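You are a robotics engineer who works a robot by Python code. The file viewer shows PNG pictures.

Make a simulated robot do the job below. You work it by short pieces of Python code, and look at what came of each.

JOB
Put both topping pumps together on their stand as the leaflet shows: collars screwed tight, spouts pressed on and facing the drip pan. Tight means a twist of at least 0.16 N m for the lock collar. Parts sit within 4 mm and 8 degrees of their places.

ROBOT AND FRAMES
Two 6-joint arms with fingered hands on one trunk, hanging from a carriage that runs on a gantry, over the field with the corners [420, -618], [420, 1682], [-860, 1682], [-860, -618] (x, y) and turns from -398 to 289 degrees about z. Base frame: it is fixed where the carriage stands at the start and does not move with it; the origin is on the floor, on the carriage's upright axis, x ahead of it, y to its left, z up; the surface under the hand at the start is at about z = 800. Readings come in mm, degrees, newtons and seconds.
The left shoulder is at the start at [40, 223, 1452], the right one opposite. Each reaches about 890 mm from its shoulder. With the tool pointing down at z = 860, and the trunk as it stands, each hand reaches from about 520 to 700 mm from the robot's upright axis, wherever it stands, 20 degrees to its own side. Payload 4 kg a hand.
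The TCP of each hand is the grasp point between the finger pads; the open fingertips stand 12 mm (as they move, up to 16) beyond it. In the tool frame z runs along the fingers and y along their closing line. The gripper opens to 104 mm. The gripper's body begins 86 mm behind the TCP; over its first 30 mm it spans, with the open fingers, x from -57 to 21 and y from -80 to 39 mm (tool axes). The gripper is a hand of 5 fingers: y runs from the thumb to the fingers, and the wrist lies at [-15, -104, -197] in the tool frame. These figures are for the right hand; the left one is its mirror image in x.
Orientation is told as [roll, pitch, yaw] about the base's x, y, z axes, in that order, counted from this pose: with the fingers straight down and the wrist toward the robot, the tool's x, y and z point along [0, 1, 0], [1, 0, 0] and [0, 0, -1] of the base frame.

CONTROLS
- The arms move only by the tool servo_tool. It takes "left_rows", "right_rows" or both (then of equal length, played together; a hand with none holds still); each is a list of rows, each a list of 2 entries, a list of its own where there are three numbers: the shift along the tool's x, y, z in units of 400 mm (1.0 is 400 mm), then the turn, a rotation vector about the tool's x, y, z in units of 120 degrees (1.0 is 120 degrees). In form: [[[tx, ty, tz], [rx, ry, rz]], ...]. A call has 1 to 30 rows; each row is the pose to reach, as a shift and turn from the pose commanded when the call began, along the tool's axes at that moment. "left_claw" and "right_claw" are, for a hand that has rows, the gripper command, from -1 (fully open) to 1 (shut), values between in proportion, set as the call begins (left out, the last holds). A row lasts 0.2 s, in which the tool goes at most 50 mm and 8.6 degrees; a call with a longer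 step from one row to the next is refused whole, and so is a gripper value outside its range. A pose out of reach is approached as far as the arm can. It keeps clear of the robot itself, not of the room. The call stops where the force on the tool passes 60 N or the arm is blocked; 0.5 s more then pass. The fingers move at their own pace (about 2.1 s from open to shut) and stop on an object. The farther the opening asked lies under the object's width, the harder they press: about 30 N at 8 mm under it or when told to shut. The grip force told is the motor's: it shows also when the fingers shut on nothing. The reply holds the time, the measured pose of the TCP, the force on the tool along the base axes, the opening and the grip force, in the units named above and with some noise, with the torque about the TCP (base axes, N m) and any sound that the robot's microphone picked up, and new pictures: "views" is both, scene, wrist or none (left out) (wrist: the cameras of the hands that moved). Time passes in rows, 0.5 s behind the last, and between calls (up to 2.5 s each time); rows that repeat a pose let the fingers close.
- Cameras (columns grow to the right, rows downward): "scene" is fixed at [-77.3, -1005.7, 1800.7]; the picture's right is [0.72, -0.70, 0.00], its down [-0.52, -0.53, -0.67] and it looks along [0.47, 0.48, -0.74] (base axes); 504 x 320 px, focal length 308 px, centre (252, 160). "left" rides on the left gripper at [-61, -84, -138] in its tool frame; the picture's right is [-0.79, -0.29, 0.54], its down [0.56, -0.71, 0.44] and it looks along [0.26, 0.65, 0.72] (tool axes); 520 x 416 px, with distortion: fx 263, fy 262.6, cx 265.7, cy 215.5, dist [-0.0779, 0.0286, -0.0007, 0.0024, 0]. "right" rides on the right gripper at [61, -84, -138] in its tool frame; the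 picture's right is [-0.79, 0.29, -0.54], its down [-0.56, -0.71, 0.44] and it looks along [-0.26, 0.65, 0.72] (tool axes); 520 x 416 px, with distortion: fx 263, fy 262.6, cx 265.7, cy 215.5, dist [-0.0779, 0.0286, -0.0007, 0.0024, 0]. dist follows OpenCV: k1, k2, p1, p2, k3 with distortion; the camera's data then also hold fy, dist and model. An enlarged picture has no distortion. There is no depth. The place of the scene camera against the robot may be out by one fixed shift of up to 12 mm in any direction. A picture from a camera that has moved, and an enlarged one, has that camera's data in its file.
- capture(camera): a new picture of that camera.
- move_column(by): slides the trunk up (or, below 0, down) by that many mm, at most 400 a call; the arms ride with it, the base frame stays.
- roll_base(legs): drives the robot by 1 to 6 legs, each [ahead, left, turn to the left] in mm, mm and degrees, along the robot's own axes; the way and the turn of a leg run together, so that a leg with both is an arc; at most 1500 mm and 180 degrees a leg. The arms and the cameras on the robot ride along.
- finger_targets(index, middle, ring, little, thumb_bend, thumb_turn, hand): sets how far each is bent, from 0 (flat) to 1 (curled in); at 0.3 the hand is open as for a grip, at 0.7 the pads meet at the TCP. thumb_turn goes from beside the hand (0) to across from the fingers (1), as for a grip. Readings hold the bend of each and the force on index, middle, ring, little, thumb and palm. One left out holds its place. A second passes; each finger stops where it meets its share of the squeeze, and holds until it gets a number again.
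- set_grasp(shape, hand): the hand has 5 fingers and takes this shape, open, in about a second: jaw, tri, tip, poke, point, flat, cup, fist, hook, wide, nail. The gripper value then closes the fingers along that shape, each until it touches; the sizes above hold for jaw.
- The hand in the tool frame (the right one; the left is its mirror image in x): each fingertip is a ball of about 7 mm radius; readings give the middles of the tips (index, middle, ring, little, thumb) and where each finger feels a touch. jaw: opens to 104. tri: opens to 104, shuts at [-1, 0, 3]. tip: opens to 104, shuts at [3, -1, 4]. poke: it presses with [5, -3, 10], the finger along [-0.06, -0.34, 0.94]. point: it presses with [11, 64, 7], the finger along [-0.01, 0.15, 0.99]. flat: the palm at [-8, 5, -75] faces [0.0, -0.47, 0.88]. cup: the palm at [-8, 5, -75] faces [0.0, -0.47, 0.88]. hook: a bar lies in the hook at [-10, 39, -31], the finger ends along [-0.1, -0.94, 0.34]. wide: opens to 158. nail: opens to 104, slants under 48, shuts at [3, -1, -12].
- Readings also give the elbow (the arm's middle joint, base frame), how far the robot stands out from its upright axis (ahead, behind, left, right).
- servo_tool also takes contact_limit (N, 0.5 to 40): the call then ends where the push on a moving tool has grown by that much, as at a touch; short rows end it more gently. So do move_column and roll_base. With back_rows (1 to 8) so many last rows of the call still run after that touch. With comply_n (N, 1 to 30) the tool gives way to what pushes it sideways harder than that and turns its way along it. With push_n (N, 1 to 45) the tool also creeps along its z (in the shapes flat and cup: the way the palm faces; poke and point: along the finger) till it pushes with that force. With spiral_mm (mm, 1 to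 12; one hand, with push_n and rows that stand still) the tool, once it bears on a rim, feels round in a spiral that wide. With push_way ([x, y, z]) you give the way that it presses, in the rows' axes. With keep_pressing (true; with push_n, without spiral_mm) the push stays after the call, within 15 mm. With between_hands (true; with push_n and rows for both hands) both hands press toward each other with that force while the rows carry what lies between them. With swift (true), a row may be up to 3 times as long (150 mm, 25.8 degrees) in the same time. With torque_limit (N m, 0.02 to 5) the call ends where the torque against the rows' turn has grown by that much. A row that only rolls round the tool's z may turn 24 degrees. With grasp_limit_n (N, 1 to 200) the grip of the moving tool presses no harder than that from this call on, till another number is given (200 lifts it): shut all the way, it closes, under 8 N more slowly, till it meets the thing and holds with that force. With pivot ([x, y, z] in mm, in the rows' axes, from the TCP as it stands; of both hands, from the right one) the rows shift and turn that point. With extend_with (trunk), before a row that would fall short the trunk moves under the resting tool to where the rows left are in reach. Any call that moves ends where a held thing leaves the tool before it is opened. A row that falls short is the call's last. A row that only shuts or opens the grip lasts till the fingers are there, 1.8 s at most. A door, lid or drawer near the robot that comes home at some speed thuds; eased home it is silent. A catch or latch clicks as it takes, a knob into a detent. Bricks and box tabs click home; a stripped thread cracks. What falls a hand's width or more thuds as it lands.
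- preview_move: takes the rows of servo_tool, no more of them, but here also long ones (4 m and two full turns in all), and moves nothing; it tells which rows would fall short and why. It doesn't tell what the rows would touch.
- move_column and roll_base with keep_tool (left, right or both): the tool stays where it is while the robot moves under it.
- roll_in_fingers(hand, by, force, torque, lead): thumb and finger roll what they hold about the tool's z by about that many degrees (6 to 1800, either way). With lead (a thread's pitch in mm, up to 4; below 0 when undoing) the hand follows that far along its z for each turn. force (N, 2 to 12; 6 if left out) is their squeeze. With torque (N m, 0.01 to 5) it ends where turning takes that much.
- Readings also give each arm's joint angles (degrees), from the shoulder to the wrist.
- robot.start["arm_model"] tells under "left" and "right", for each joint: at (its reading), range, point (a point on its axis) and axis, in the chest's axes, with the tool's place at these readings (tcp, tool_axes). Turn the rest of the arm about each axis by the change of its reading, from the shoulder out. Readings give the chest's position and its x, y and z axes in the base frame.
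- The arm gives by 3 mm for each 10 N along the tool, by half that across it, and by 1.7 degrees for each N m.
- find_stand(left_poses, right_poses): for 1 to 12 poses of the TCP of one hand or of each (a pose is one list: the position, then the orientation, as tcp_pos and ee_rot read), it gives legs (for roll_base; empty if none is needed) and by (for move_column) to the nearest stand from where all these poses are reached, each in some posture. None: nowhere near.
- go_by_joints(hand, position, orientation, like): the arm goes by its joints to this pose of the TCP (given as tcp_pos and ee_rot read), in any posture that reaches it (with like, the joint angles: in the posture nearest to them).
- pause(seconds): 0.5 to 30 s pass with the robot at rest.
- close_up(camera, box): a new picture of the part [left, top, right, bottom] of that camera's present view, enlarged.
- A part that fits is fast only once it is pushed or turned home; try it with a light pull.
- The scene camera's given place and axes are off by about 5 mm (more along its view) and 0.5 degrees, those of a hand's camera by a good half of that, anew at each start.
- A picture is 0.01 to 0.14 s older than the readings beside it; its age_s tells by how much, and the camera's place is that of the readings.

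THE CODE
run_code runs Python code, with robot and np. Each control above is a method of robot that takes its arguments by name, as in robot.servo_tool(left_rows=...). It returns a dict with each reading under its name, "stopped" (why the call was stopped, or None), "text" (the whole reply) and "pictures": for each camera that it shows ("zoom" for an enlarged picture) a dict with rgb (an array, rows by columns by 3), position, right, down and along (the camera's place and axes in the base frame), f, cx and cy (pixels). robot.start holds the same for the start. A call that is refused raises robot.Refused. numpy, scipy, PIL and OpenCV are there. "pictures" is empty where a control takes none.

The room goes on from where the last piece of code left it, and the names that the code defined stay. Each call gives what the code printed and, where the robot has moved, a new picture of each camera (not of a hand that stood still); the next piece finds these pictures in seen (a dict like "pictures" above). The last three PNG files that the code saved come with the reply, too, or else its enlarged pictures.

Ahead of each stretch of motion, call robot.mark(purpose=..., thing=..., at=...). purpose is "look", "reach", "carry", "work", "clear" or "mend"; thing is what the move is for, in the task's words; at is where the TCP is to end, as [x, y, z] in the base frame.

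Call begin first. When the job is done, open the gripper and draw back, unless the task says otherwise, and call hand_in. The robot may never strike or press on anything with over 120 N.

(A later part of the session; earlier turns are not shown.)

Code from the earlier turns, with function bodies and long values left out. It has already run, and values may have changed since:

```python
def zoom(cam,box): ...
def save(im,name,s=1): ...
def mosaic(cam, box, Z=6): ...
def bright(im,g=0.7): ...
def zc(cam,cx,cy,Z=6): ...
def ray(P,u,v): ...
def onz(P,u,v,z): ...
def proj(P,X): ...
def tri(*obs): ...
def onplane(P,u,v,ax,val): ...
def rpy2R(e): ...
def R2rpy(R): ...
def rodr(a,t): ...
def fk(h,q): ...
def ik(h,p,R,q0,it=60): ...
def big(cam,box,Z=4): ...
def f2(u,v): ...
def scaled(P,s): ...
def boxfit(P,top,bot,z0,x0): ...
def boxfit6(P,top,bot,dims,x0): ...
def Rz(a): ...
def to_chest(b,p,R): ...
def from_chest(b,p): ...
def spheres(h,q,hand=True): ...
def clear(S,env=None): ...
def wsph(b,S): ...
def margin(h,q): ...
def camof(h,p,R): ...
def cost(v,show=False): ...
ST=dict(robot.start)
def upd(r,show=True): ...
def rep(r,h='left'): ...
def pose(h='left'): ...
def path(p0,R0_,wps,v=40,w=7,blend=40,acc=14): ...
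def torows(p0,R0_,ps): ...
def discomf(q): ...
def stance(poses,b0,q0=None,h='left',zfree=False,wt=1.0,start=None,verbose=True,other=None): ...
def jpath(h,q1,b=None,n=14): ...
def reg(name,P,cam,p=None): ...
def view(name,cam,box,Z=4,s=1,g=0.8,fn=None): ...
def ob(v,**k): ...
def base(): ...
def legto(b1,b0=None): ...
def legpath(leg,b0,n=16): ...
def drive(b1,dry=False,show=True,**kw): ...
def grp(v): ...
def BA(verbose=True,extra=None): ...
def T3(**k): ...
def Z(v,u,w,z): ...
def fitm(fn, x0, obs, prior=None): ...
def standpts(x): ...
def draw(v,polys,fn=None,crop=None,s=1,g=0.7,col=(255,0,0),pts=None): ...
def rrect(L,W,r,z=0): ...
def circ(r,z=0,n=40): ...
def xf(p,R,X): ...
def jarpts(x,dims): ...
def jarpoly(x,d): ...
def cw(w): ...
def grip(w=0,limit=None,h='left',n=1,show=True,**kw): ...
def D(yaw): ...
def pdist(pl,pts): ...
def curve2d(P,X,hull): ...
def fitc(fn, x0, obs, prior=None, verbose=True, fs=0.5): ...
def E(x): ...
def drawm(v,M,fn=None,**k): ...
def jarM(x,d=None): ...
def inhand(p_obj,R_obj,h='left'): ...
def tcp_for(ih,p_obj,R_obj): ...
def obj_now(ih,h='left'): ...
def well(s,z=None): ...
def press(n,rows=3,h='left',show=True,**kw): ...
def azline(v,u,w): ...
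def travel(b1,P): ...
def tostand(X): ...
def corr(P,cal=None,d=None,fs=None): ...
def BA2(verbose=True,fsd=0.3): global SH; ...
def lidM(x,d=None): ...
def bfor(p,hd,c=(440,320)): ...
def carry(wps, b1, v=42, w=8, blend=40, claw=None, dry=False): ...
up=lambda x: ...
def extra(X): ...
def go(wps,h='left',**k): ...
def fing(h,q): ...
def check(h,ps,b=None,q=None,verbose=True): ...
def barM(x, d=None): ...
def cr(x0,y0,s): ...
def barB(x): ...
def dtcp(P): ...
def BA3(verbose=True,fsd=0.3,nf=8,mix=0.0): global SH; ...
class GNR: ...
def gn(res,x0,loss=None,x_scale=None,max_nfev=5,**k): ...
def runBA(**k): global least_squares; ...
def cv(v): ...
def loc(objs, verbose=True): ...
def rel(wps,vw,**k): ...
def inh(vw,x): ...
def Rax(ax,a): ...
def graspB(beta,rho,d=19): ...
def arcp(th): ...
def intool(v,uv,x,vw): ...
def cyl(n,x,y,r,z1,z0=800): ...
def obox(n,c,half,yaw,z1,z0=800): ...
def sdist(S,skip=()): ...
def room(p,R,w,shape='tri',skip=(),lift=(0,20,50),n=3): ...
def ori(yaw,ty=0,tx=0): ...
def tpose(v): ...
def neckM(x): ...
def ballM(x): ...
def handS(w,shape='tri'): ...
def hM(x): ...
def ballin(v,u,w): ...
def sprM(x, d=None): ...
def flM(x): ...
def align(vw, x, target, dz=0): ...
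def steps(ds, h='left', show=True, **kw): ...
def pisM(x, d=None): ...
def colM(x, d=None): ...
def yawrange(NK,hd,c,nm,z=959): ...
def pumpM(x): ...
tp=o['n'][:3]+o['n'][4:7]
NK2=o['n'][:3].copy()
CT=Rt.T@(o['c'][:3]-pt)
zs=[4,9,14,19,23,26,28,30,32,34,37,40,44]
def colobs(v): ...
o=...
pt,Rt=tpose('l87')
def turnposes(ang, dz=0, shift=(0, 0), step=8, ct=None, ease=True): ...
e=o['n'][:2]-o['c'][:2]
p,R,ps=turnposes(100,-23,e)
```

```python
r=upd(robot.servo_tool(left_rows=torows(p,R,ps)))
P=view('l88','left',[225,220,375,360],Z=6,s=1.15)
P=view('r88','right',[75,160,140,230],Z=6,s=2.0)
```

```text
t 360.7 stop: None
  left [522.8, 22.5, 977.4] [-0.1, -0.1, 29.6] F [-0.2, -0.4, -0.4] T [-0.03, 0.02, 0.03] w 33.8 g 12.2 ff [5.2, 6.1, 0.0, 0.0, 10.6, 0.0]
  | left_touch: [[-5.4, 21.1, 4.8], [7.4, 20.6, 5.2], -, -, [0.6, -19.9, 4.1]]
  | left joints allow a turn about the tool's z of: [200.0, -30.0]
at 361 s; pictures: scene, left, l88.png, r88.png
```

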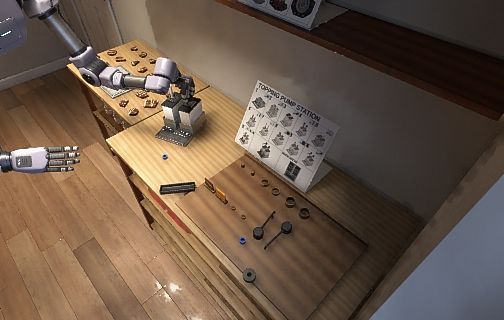

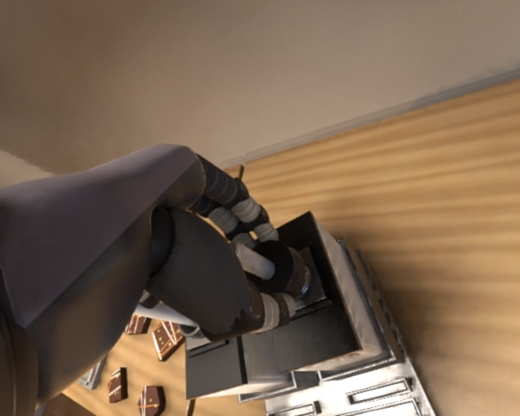

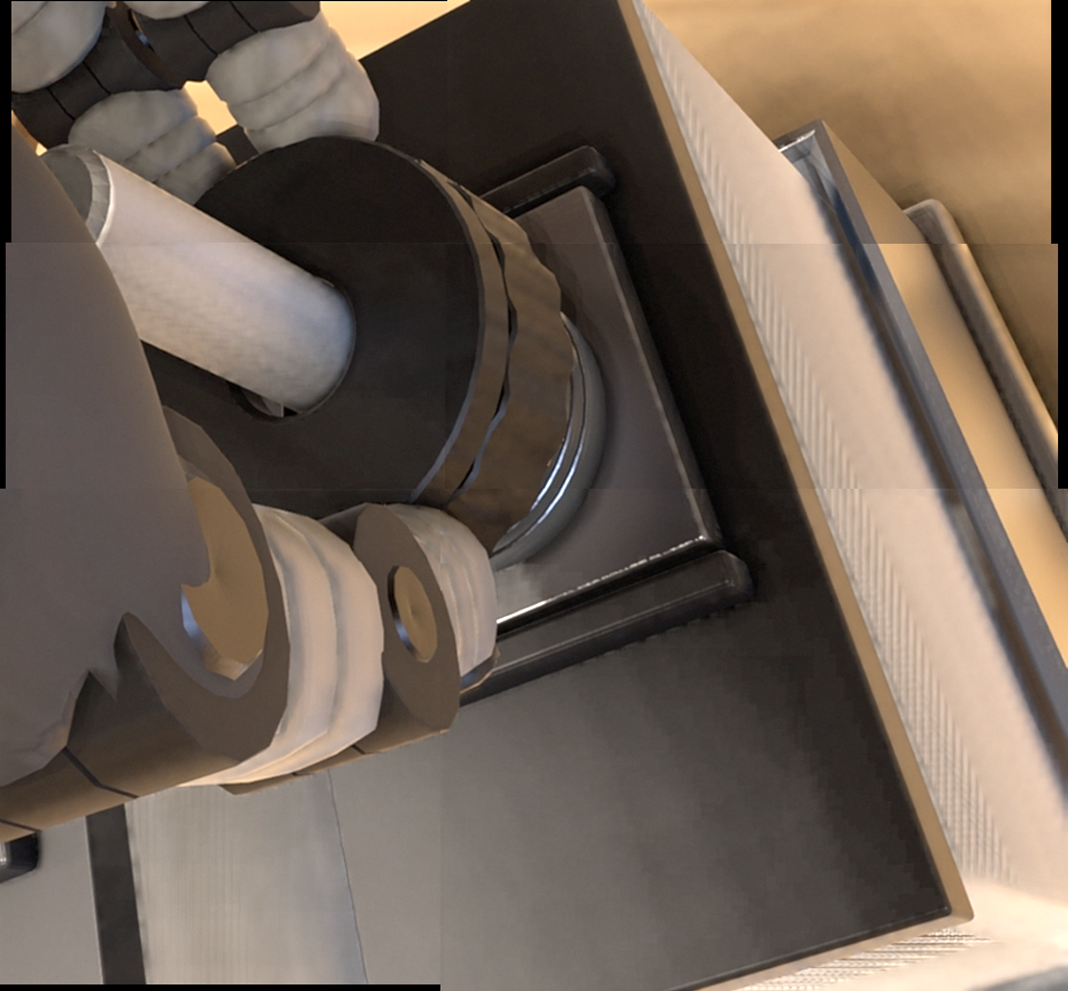

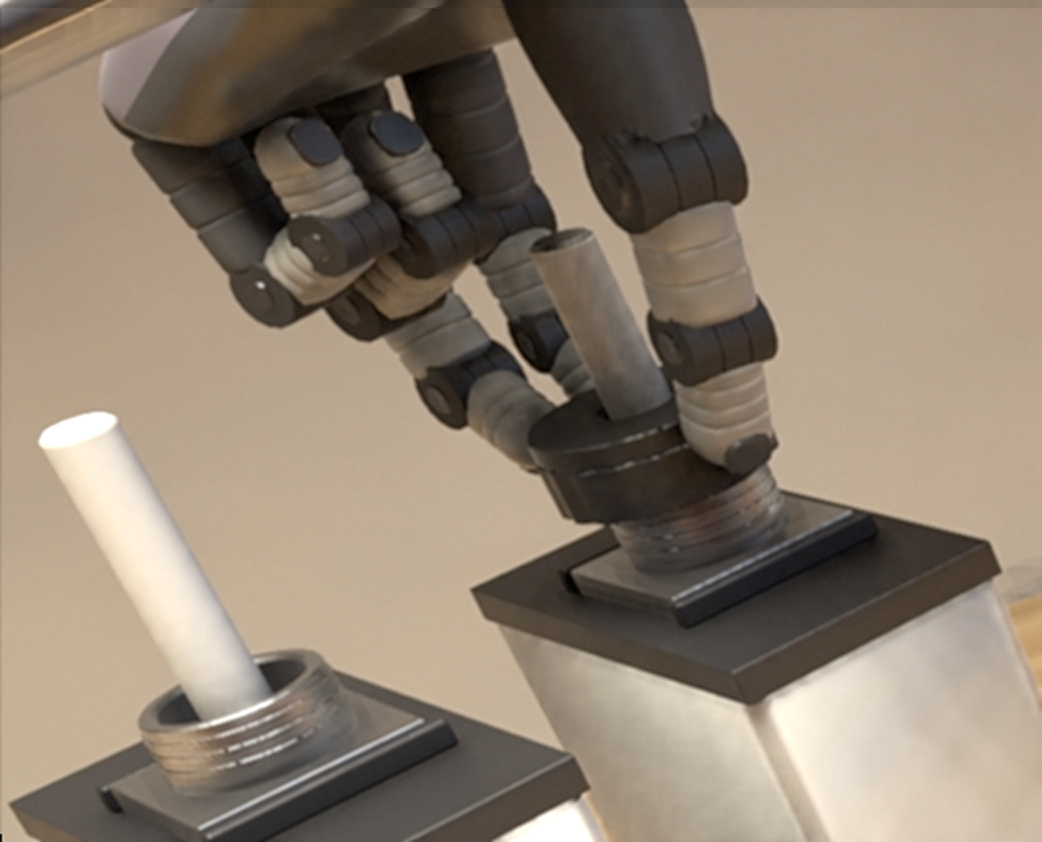

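```python
p,R=pose()
o=loc(dict(n=dict(fn=pumpM,x=np.r_[NK2,22.8,0.7,-0.2,54.6],sd=[2,2,.4,.5,2,2,.5],obs=[('l88','Pbr',(582,189)),('l88','Pfr',(704,540)),('l88','Hn',[(607,410),(590,490),(540,553)]),('r88','Pt',(561,243)),('r88','Pfr',(851,513)),('r88','Hn',[(620,548),(778,488),(789,520)])]),
 c=dict(fn=colM,x=np.r_[p+[0,0,2],0,0],sd=[9,9,9,1,1],obs=[(v,n,[(a,b+1) for a,b in pts][1:]) for v,n,pts in colobs('l88')]+[('r88','H',[(527,440),(545,478),(565,516),(610,524),(690,507)])])))
print(o['c'][:3]-o['n'][:3]); pt,Rt=tpose('l88'); print(pt,Rt.T@(o['c'][:3]-pt))
drawm('l88',{**colM(o['c']),**pumpM(o['n'])},'a.png',g=0.55,crop=(0,50,800,750)); drawm('r88',{**colM(o['c']),**pumpM(o['n'])},'b.png',crop=(450,200,950,700),s=1.7)
```

```text
n [522.84, 21.49, 960.39, 22.78, 0.66, 1.64, 54.59] sd [0.72, 0.67, 0.37, 0.36, 1.68, 0.38, 0.4]
c [522.09, 23.01, 979.51, -0.28, -0.79] sd [0.75, 0.68, 0.52, 0.53, 0.68]
[-0.8  1.5 19.1]
[523.4  22.8 977.2] [ 0.8 -1.  -2.3]
at 361 s; pictures: a.png, b.png
```

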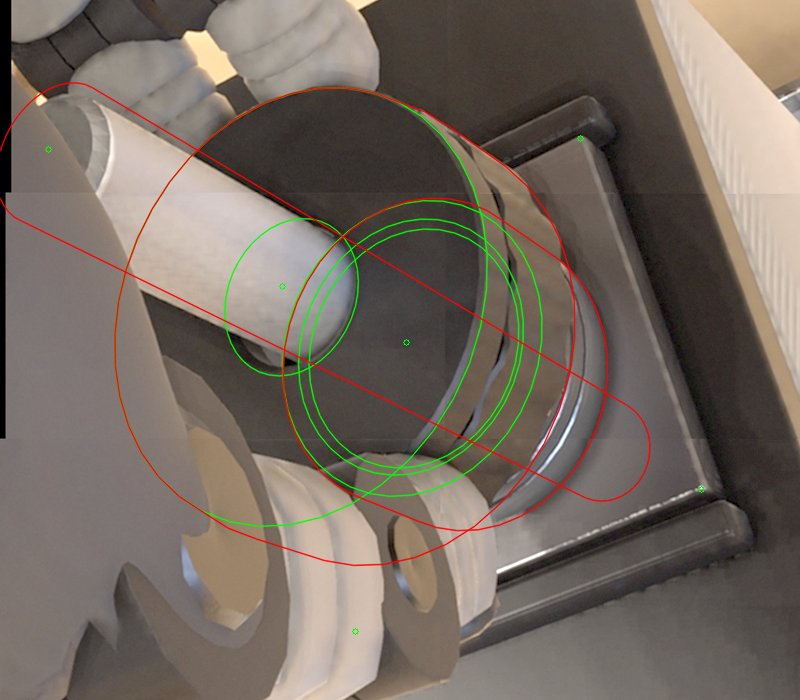

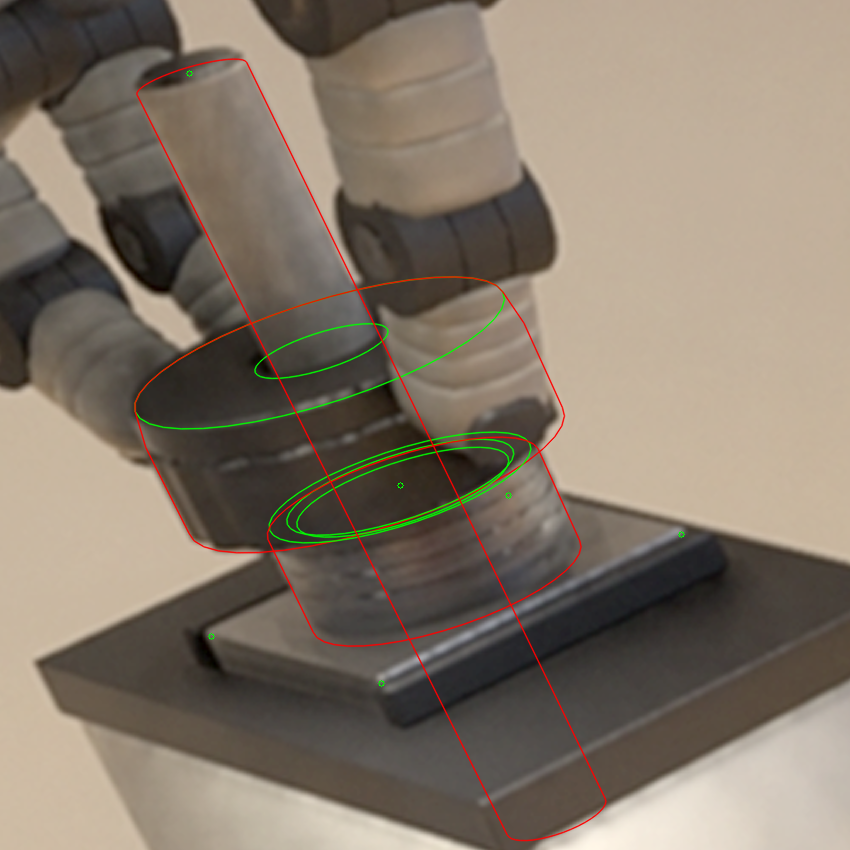

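```python
e=o['n'][:3]-o['c'][:3]; zc0=o['c'][2]-o['n'][2]; z0=pose()[0][2]
r=steps([[e[0],e[1],-z] for z in (0.5,1.5,3,4.5,6,7.5,9,10.5,12,13.5,15)],contact_limit=2.5)
print('collar top over neck top',zc0+pose()[0][2]-z0)
P=view('l89','left',[225,220,375,360],Z=6,s=1.15,g=0.6)
P=view('r89','right',[90,170,140,225],Z=6,s=2.0,g=0.6)
```

```text
t 362.6 stop: stopped in row 7 (left hand): the force on the tool changed by as much as was asked; the commanded pose now lies on the row's line, as far along as the tool got
  left [525.1, 21.1, 971.2] [-0.1, -0.2, 29.5] F [-1.6, 0.8, 1.0] T [0.04, 0.01, -0.01] w 34.3 g 11.9 ff [5.2, 6.1, 0.0, 0.0, 11.2, 0.0]
  | left_touch: [[-5.4, 20.2, 4.0], [8.6, 20.9, 5.5], -, -, [-0.8, -19.7, 4.5]]
  | left joints allow a turn about the tool's z of: [210.0, -30.0]
  | stopped in row 7 (left hand): the force on the tool changed by as much as was asked; the commanded pose now lies on the row's line, as far along as the tool got
collar top over neck top 12.922466169982727
at 363 s; pictures: scene, left, l89.png, r89.png
```

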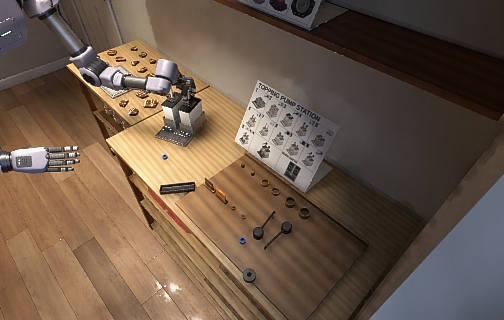

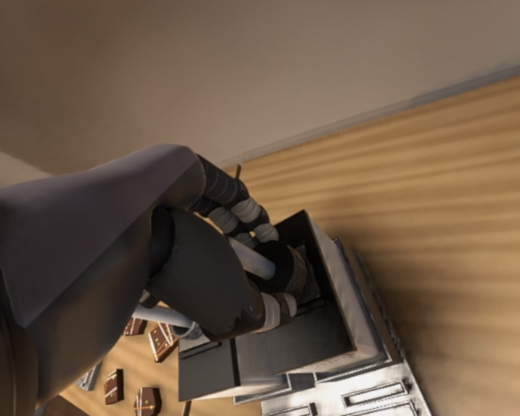

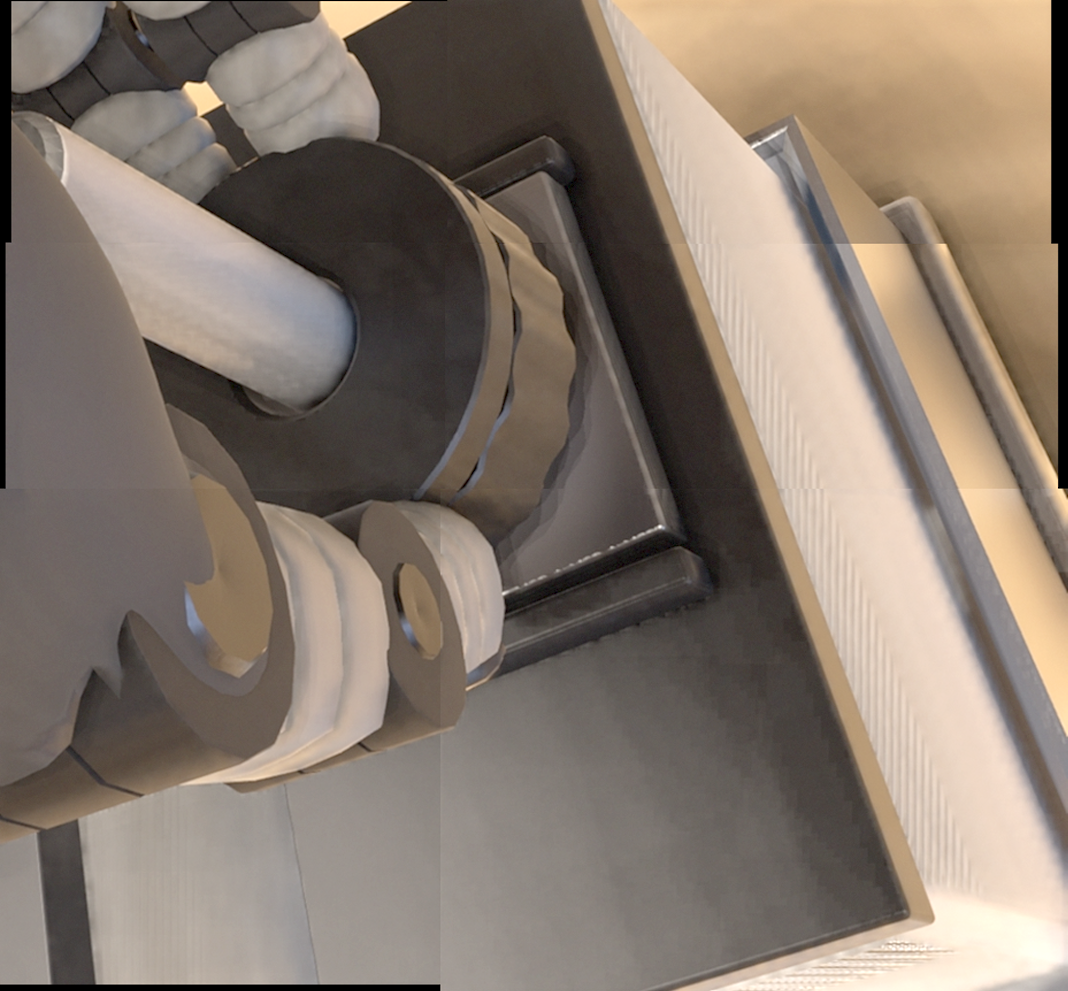

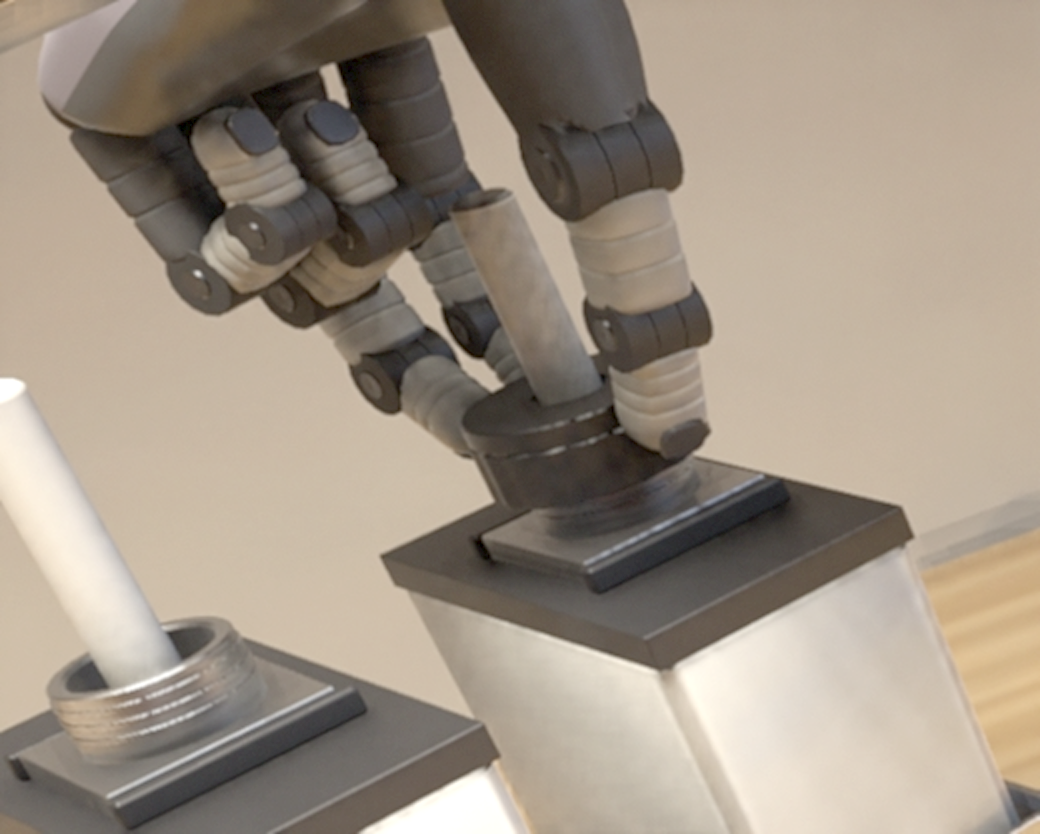

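```python
robot.mark(purpose='work',thing='first lock collar',at=[523,22,962])
CT=np.array([1.0,-0.4,-1.6])
p,R,ps=turnposes(-168,0,(-0.8,0.4),step=8.4); check('left',ps)
z0=p[2]
r=upd(robot.servo_tool(left_rows=torows(p,R,ps),push_n=3,torque_limit=0.15)); print('sank',z0-pose()[0][2])
P=view('l90','left',[225,220,375,360],Z=6,s=1.15,g=0.6)
P=view('r90','right',[90,170,140,225],Z=6,s=2.0,g=0.6)
```

```text
check left n 22 ikerr 0.2 margin 18 dq 11 j2min 7 clear (-1.0, 'rodR', 18) q [ 12.1  38.3   0.   82.6  73.7 -87.4 -75.9]
t 367.5 stop: None
  left [521.6, 22.2, 971.1] [0.0, 0.0, -138.5] F [1.3, -0.1, 2.5] T [-0.03, 0.0, 0.05] w 34.0 g 12.2 ff [4.7, 7.2, 0.0, 0.0, 11.4, 0.1]
  | left_touch: [[-5.5, 20.5, 5.1], [8.1, 21.4, 4.9], -, -, [1.3, -19.6, 4.2]]
  | left joints allow a turn about the tool's z of: [40.0, -200.0]
sank 0.10000000000002274
at 368 s; pictures: scene, left, l90.png, r90.png
```

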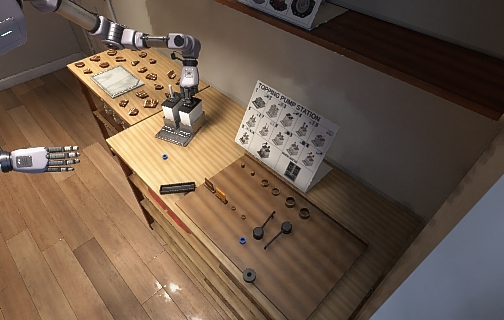

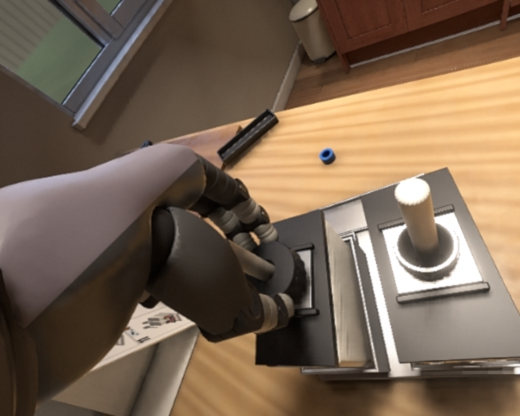

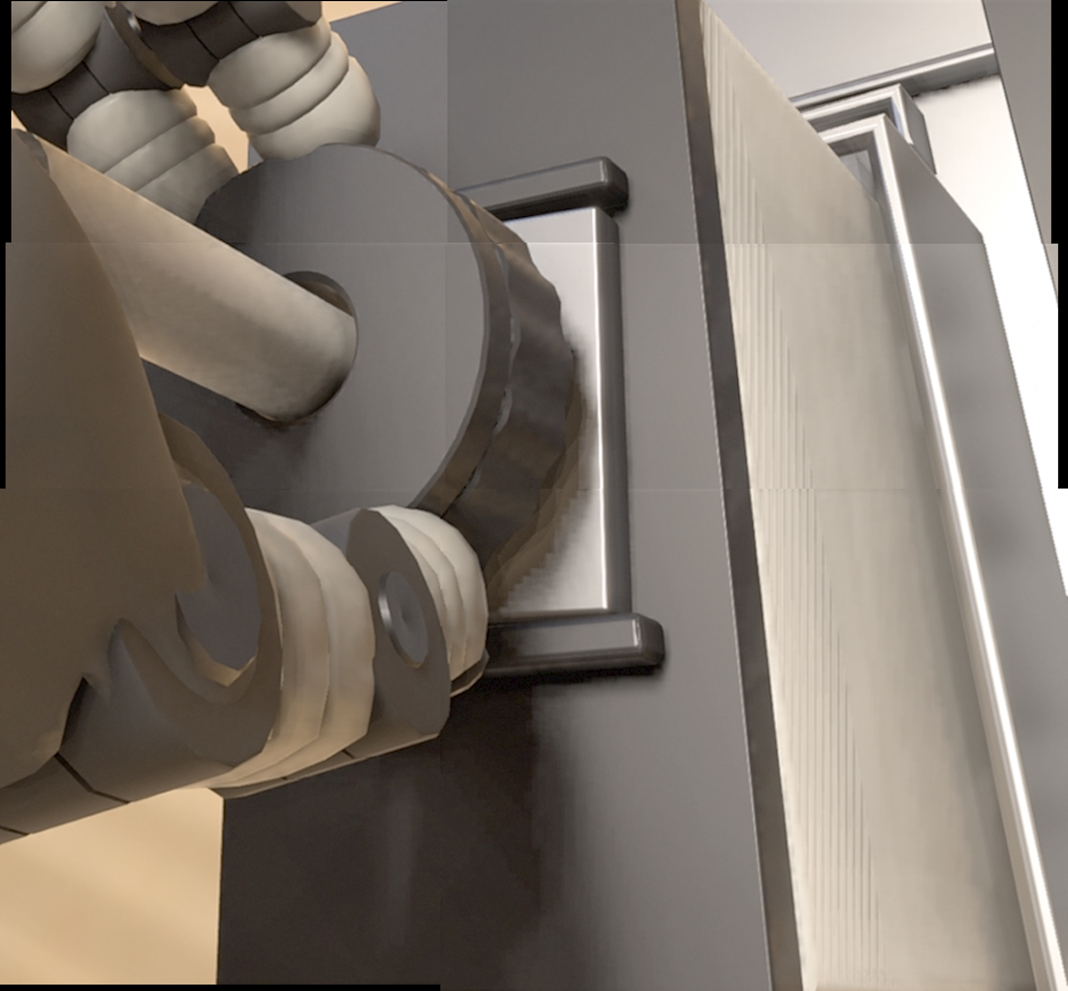

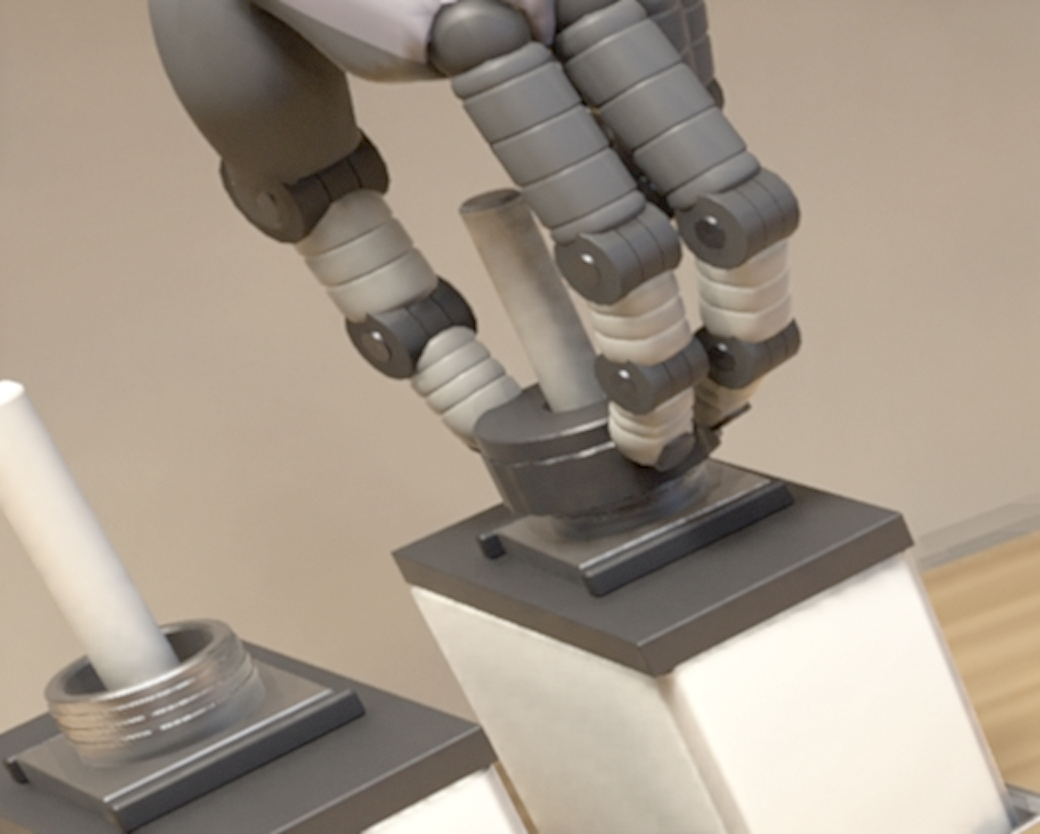

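```python
def rollrows(angs,shift=(0,0,0),ct=None):
    # rows that roll about the tool's z through the point ct (+ = clockwise from above), after a shift given in base axes
    R=pose()[1]; s=R.T@np.array(shift,float); c=np.array(CT if ct is None else ct,float)*[1,1,0]
    return [[[float(v) for v in (s+c-Rz(a)@c)/400],[0,0,float(a/120)]] for a in angs]
def ramp(ang,step):
    n=int(np.ceil(abs(ang)/step))+2; w=np.ones(n); w[0]=w[-1]=0.35; w[1]=w[-2]=0.7
    return list(np.cumsum(w)/w.sum()*ang)
def back(ang,z,open_=46,dxy=(0,0)):
    sh=np.r_[dxy,z-pose()[0][2]]
    r=upd(robot.servo_tool(left_rows=rollrows([0,0],sh*0)+rollrows([0]+ramp(-ang,19),sh),left_claw=cw(open_)),False); rep(r); return r
def stroke(ang,tq,step=11,push=2,lim=12):
    r=grip(0,limit=lim,n=3,show=False); rep(r); z0=pose()[0][2]; y0=ST['left_ee_rot'][2]
    r=upd(robot.servo_tool(left_rows=rollrows(ramp(ang,step)),push_n=push,torque_limit=tq)); print('turned',y0-ST['left_ee_rot'][2],'sank',z0-pose()[0][2]); return r
r=back(168,970.6)
P=view('l91','left',[225,220,375,360],Z=6,s=1.15,g=0.6)
P=view('r91','right',[90,170,140,225],Z=6,s=2.0,g=0.6)
```

```text
t 371.6 stop: None
  left [524.4, 20.5, 971.3] [0.2, -0.1, 29.7] F [-0.6, 0.5, -0.1] T [0.04, 0.0, 0.02] w 45.4 g 0.1 ff [0.1, 0.0, 0.0, 0.0, 0.0, 0.0]
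  | left joints allow a turn about the tool's z of: [210.0, -30.0]
at 372 s; pictures: scene, left, l91.png, r91.png
```

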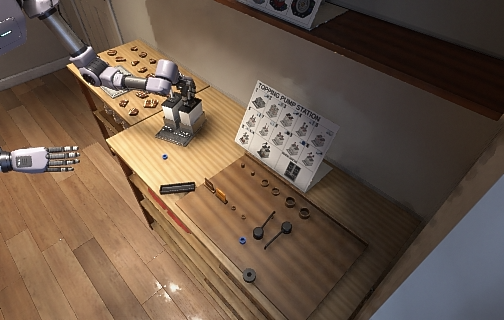

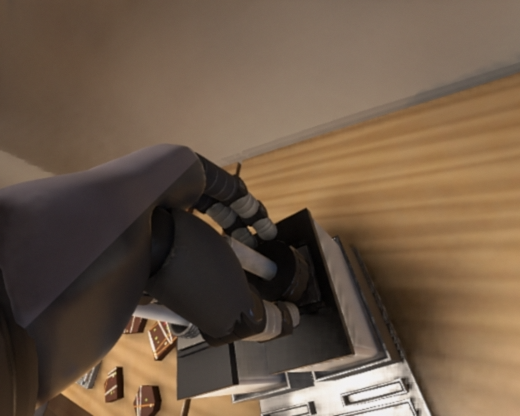

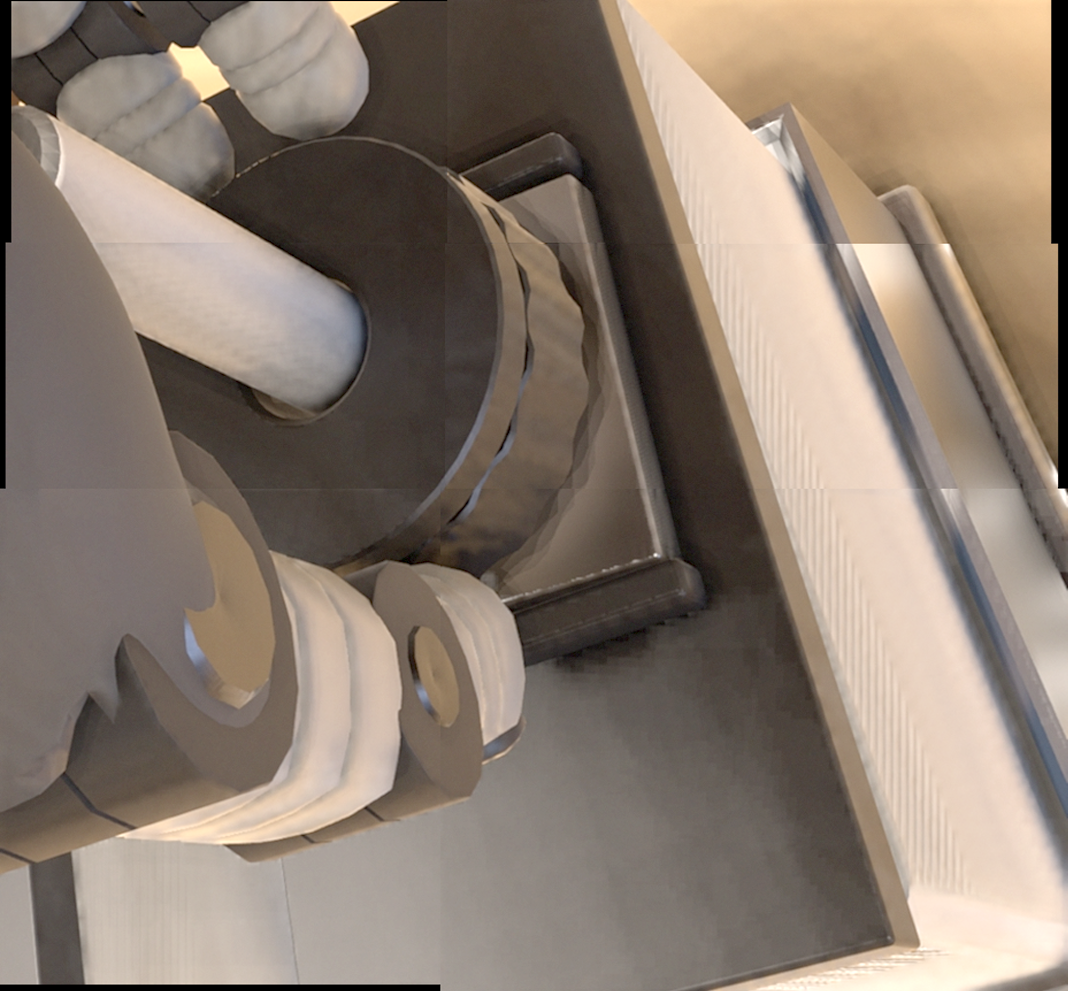

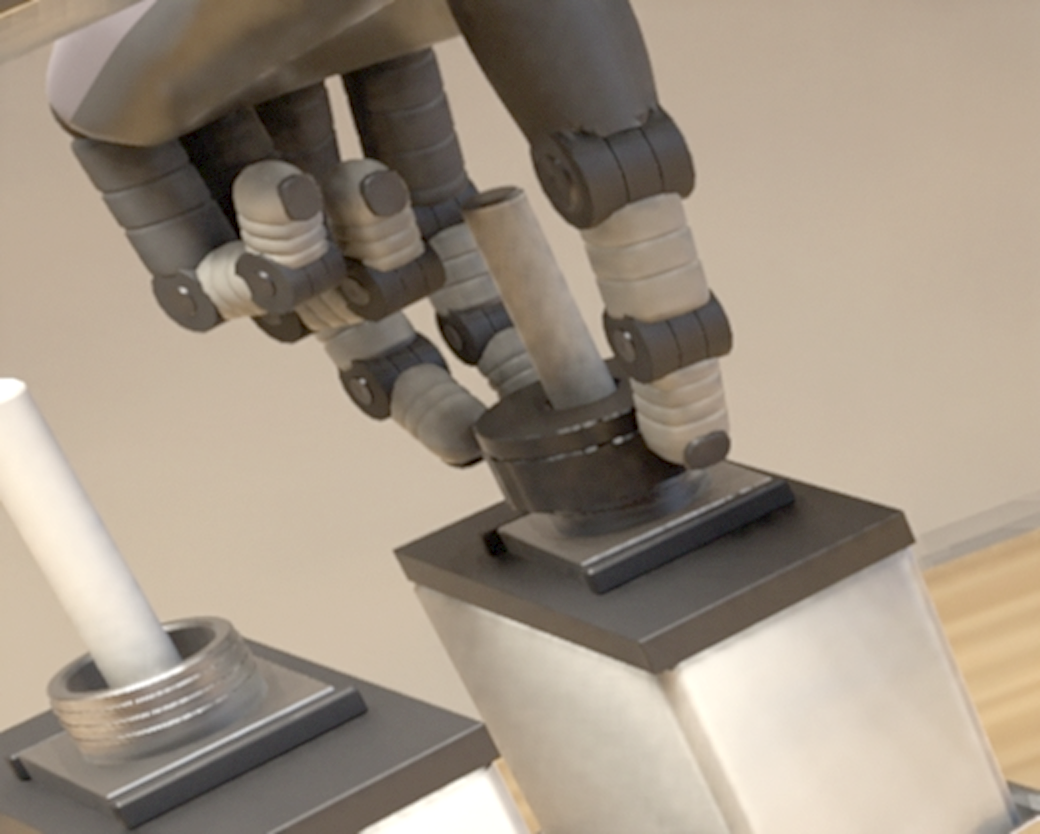

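```python
p,R=pose()
o=loc(dict(n=dict(fn=flM,x=np.r_[NK2,20],sd=[2,2,.3,5],obs=[('l91','Pbr',(568,176)),('l91','Pfr',(658,556)),('r91','Pfr',(768,478))]),
 c=dict(fn=colM,x=np.r_[p+[0,0,2],0,0],sd=[9,9,9,2,2],obs=[('l91','top',[(225,185),(285,148),(355,137),(430,163),(480,225),(498,320),(482,420),(435,500),(370,550)]),('l91','hole',[(368,330),(345,392),(300,424),(255,405)]),('l91','H',[(589,385),(572,470),(528,545),(581,312),(548,255)]),('r91','H',[(472,432),(490,470),(508,508),(560,519),(640,503)])])))
print(o['c'][:3]-o['n'][:3]); pt,Rt=tpose('l91'); print(pt,Rt.T@(o['c'][:3]-pt))
```

```text
big res c r91 H [-0.6  0.6  0.2 -0.1 -1. ]
n [523.76, 20.27, 960.52, 17.58] sd [0.8, 0.7, 0.3, 0.58]
c [524.01, 20.76, 971.04, -0.82, -1.76] sd [0.79, 0.69, 0.52, 0.66, 0.8]
[ 0.3  0.5 10.5]
[525.   21.2 970.1] [ 0.1 -1.1 -0.9]
at 372 s; pictures: none, as the robot has not moved
```

```python
r=stroke(168,0.2)
P=view('r92','right',[90,170,140,225],Z=6,s=2.0,g=0.6)
```

```text
t 373.4 stop: None
  left [523.9, 20.4, 971.7] [0.0, 0.0, 29.7] F [0.5, -0.3, 0.5] T [-0.04, 0.03, 0.02] w 35.8 g 12.1 ff [5.6, 4.7, 0.0, 0.0, 10.4, 0.0]
  | left_touch: [[-6.7, 19.9, 4.4], [9.3, 20.5, 5.2], -, -, [0.7, -21.0, 4.1]]
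  | left joints allow a turn about the tool's z of: [210.0, -30.0]
t 377.4 stop: None
  left [521.4, 21.8, 969.8] [0.1, -0.1, -138.5] F [-0.3, 0.6, 2.2] T [0.0, -0.04, 0.03] w 34.9 g 12.0 ff [4.9, 5.3, 0.0, 0.0, 11.0, 0.1]
  | left_touch: [[-6.8, 20.4, 5.1], [9.8, 20.2, 4.2], -, -, [1.6, -21.1, 3.5]]
  | left joints allow a turn about the tool's z of: [40.0, -200.0]
turned 168.2 sank 1.900000000000091
at 377 s; pictures: scene, left, r92.png
```

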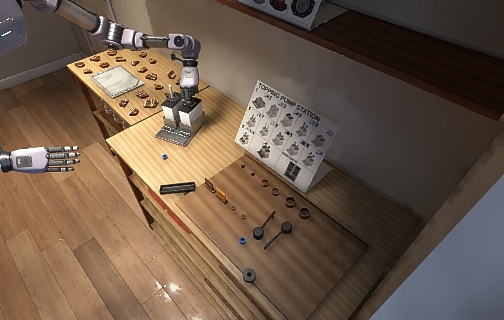

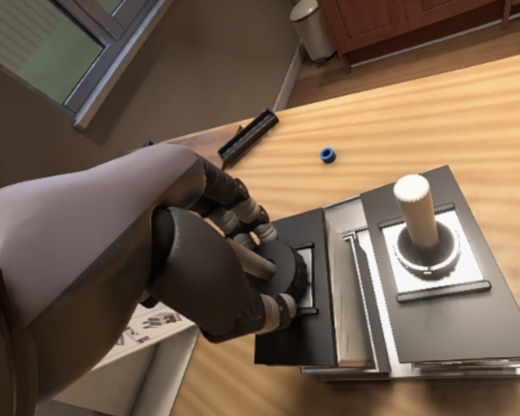

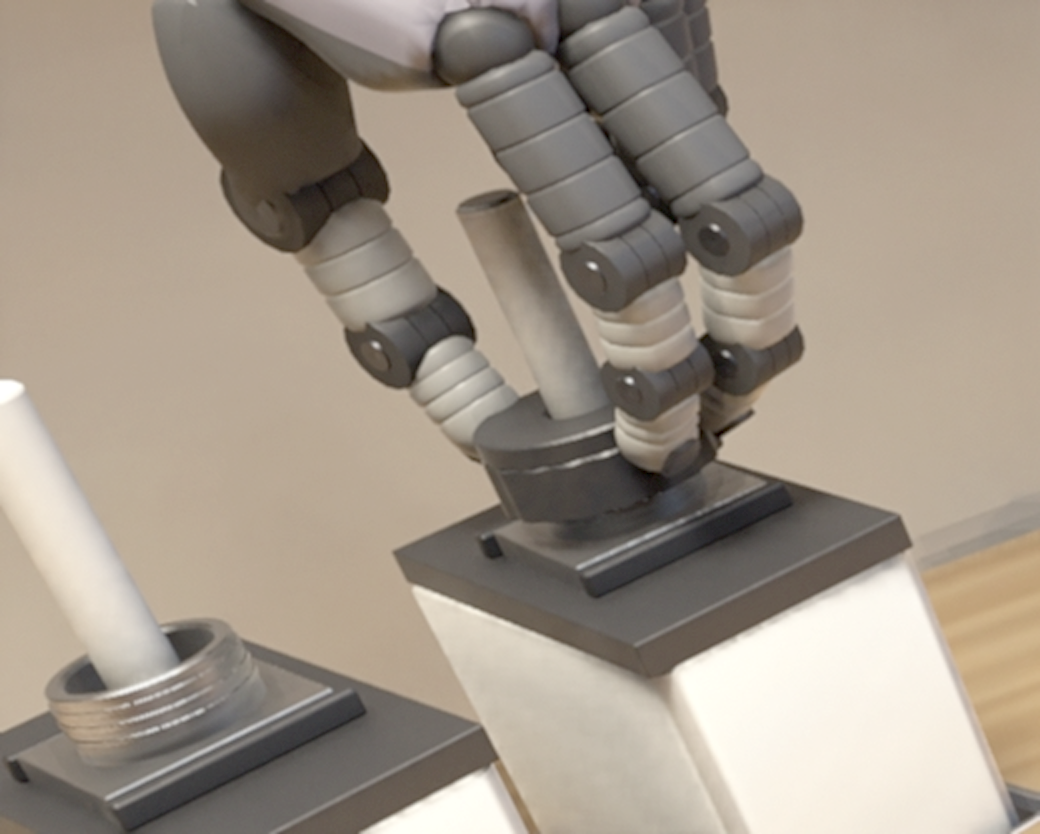

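```python
for k,z in enumerate((968.6,967.3)):
    r=back(168,z)
    if r['stopped']: break
    r=stroke(168,0.2)
    P=view('r93_%d'%k,'right',[100,185,135,220],Z=6,s=2.0,g=0.6)
    if r['stopped']: break
```

```text
t 381.4 stop: None
  left [523.2, 22.1, 968.7] [-0.1, 0.0, 29.9] F [0.1, -0.6, 0.4] T [-0.02, 0.01, -0.03] w 46.1 g 0.0 ff [0.0, 0.0, 0.1, 0.0, 0.0, 0.0]
  | left joints allow a turn about the tool's z of: [210.0, -40.0]
t 383.1 stop: None
  left [523.0, 21.8, 968.7] [0.0, -0.2, 29.9] F [-0.1, -0.5, 0.0] T [-0.02, 0.02, -0.02] w 34.6 g 12.4 ff [5.8, 5.1, 0.0, 0.1, 10.8, 0.0]
  | left_touch: [[-7.6, 20.3, 4.1], [8.7, 19.0, 4.6], -, -, [-0.2, -20.8, 3.3]]
  | left joints allow a turn about the tool's z of: [210.0, -40.0]
t 387.2 stop: None
  left [520.8, 21.2, 966.2] [0.0, -0.2, -138.3] F [-1.6, 1.8, 3.5] T [0.05, 0.02, 0.04] w 34.7 g 12.0 ff [6.9, 5.2, 0.1, 0.0, 11.5, 0.0]
  | left_touch: [[-6.7, 20.7, 3.8], [8.0, 19.6, 3.0], -, -, [0.4, -20.9, 3.0]]
  | left joints allow a turn about the tool's z of: [40.0, -200.0]
turned 168.20000000000002 sank 2.5
t 391.4 stop: None
  left [522.3, 20.7, 967.3] [0.1, -0.1, 29.9] F [-0.1, -0.6, 0.1] T [0.0, 0.0, 0.01] w 45.5 g 0.1 ff [0.0, 0.1, 0.0, 0.0, 0.0, 0.0]
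  | left joints allow a turn about the tool's z of: [210.0, -40.0]
t 392.9 stop: None
  left [522.3, 20.9, 967.0] [0.2, 0.0, 29.8] F [0.6, -1.1, -0.6] T [0.0, 0.01, 0.0] w 34.7 g 11.6 ff [5.8, 5.7, 0.0, 0.0, 11.4, 0.0]
  | left_touch: [[-6.4, 19.1, 4.5], [9.0, 20.2, 4.1], -, -, [0.8, -20.9, 3.4]]
  | left joints allow a turn about the tool's z of: [210.0, -40.0]
t 396.9 stop: None
  left [521.3, 22.4, 964.1] [0.1, 0.1, -138.1] F [-1.2, 1.2, 1.9] T [-0.02, 0.0, 0.04] w 34.7 g 12.1 ff [6.2, 5.7, 0.1, 0.1, 11.8, 0.0]
  | left_touch: [[-6.1, 19.1, 3.7], [8.4, 19.8, 3.3], -, -, [-0.2, -21.4, 2.3]]
  | left joints allow a turn about the tool's z of: [40.0, -200.0]
turned 167.9 sank 2.8999999999999773
at 397 s; pictures: scene, left, r93_0.png, r93_1.png
```

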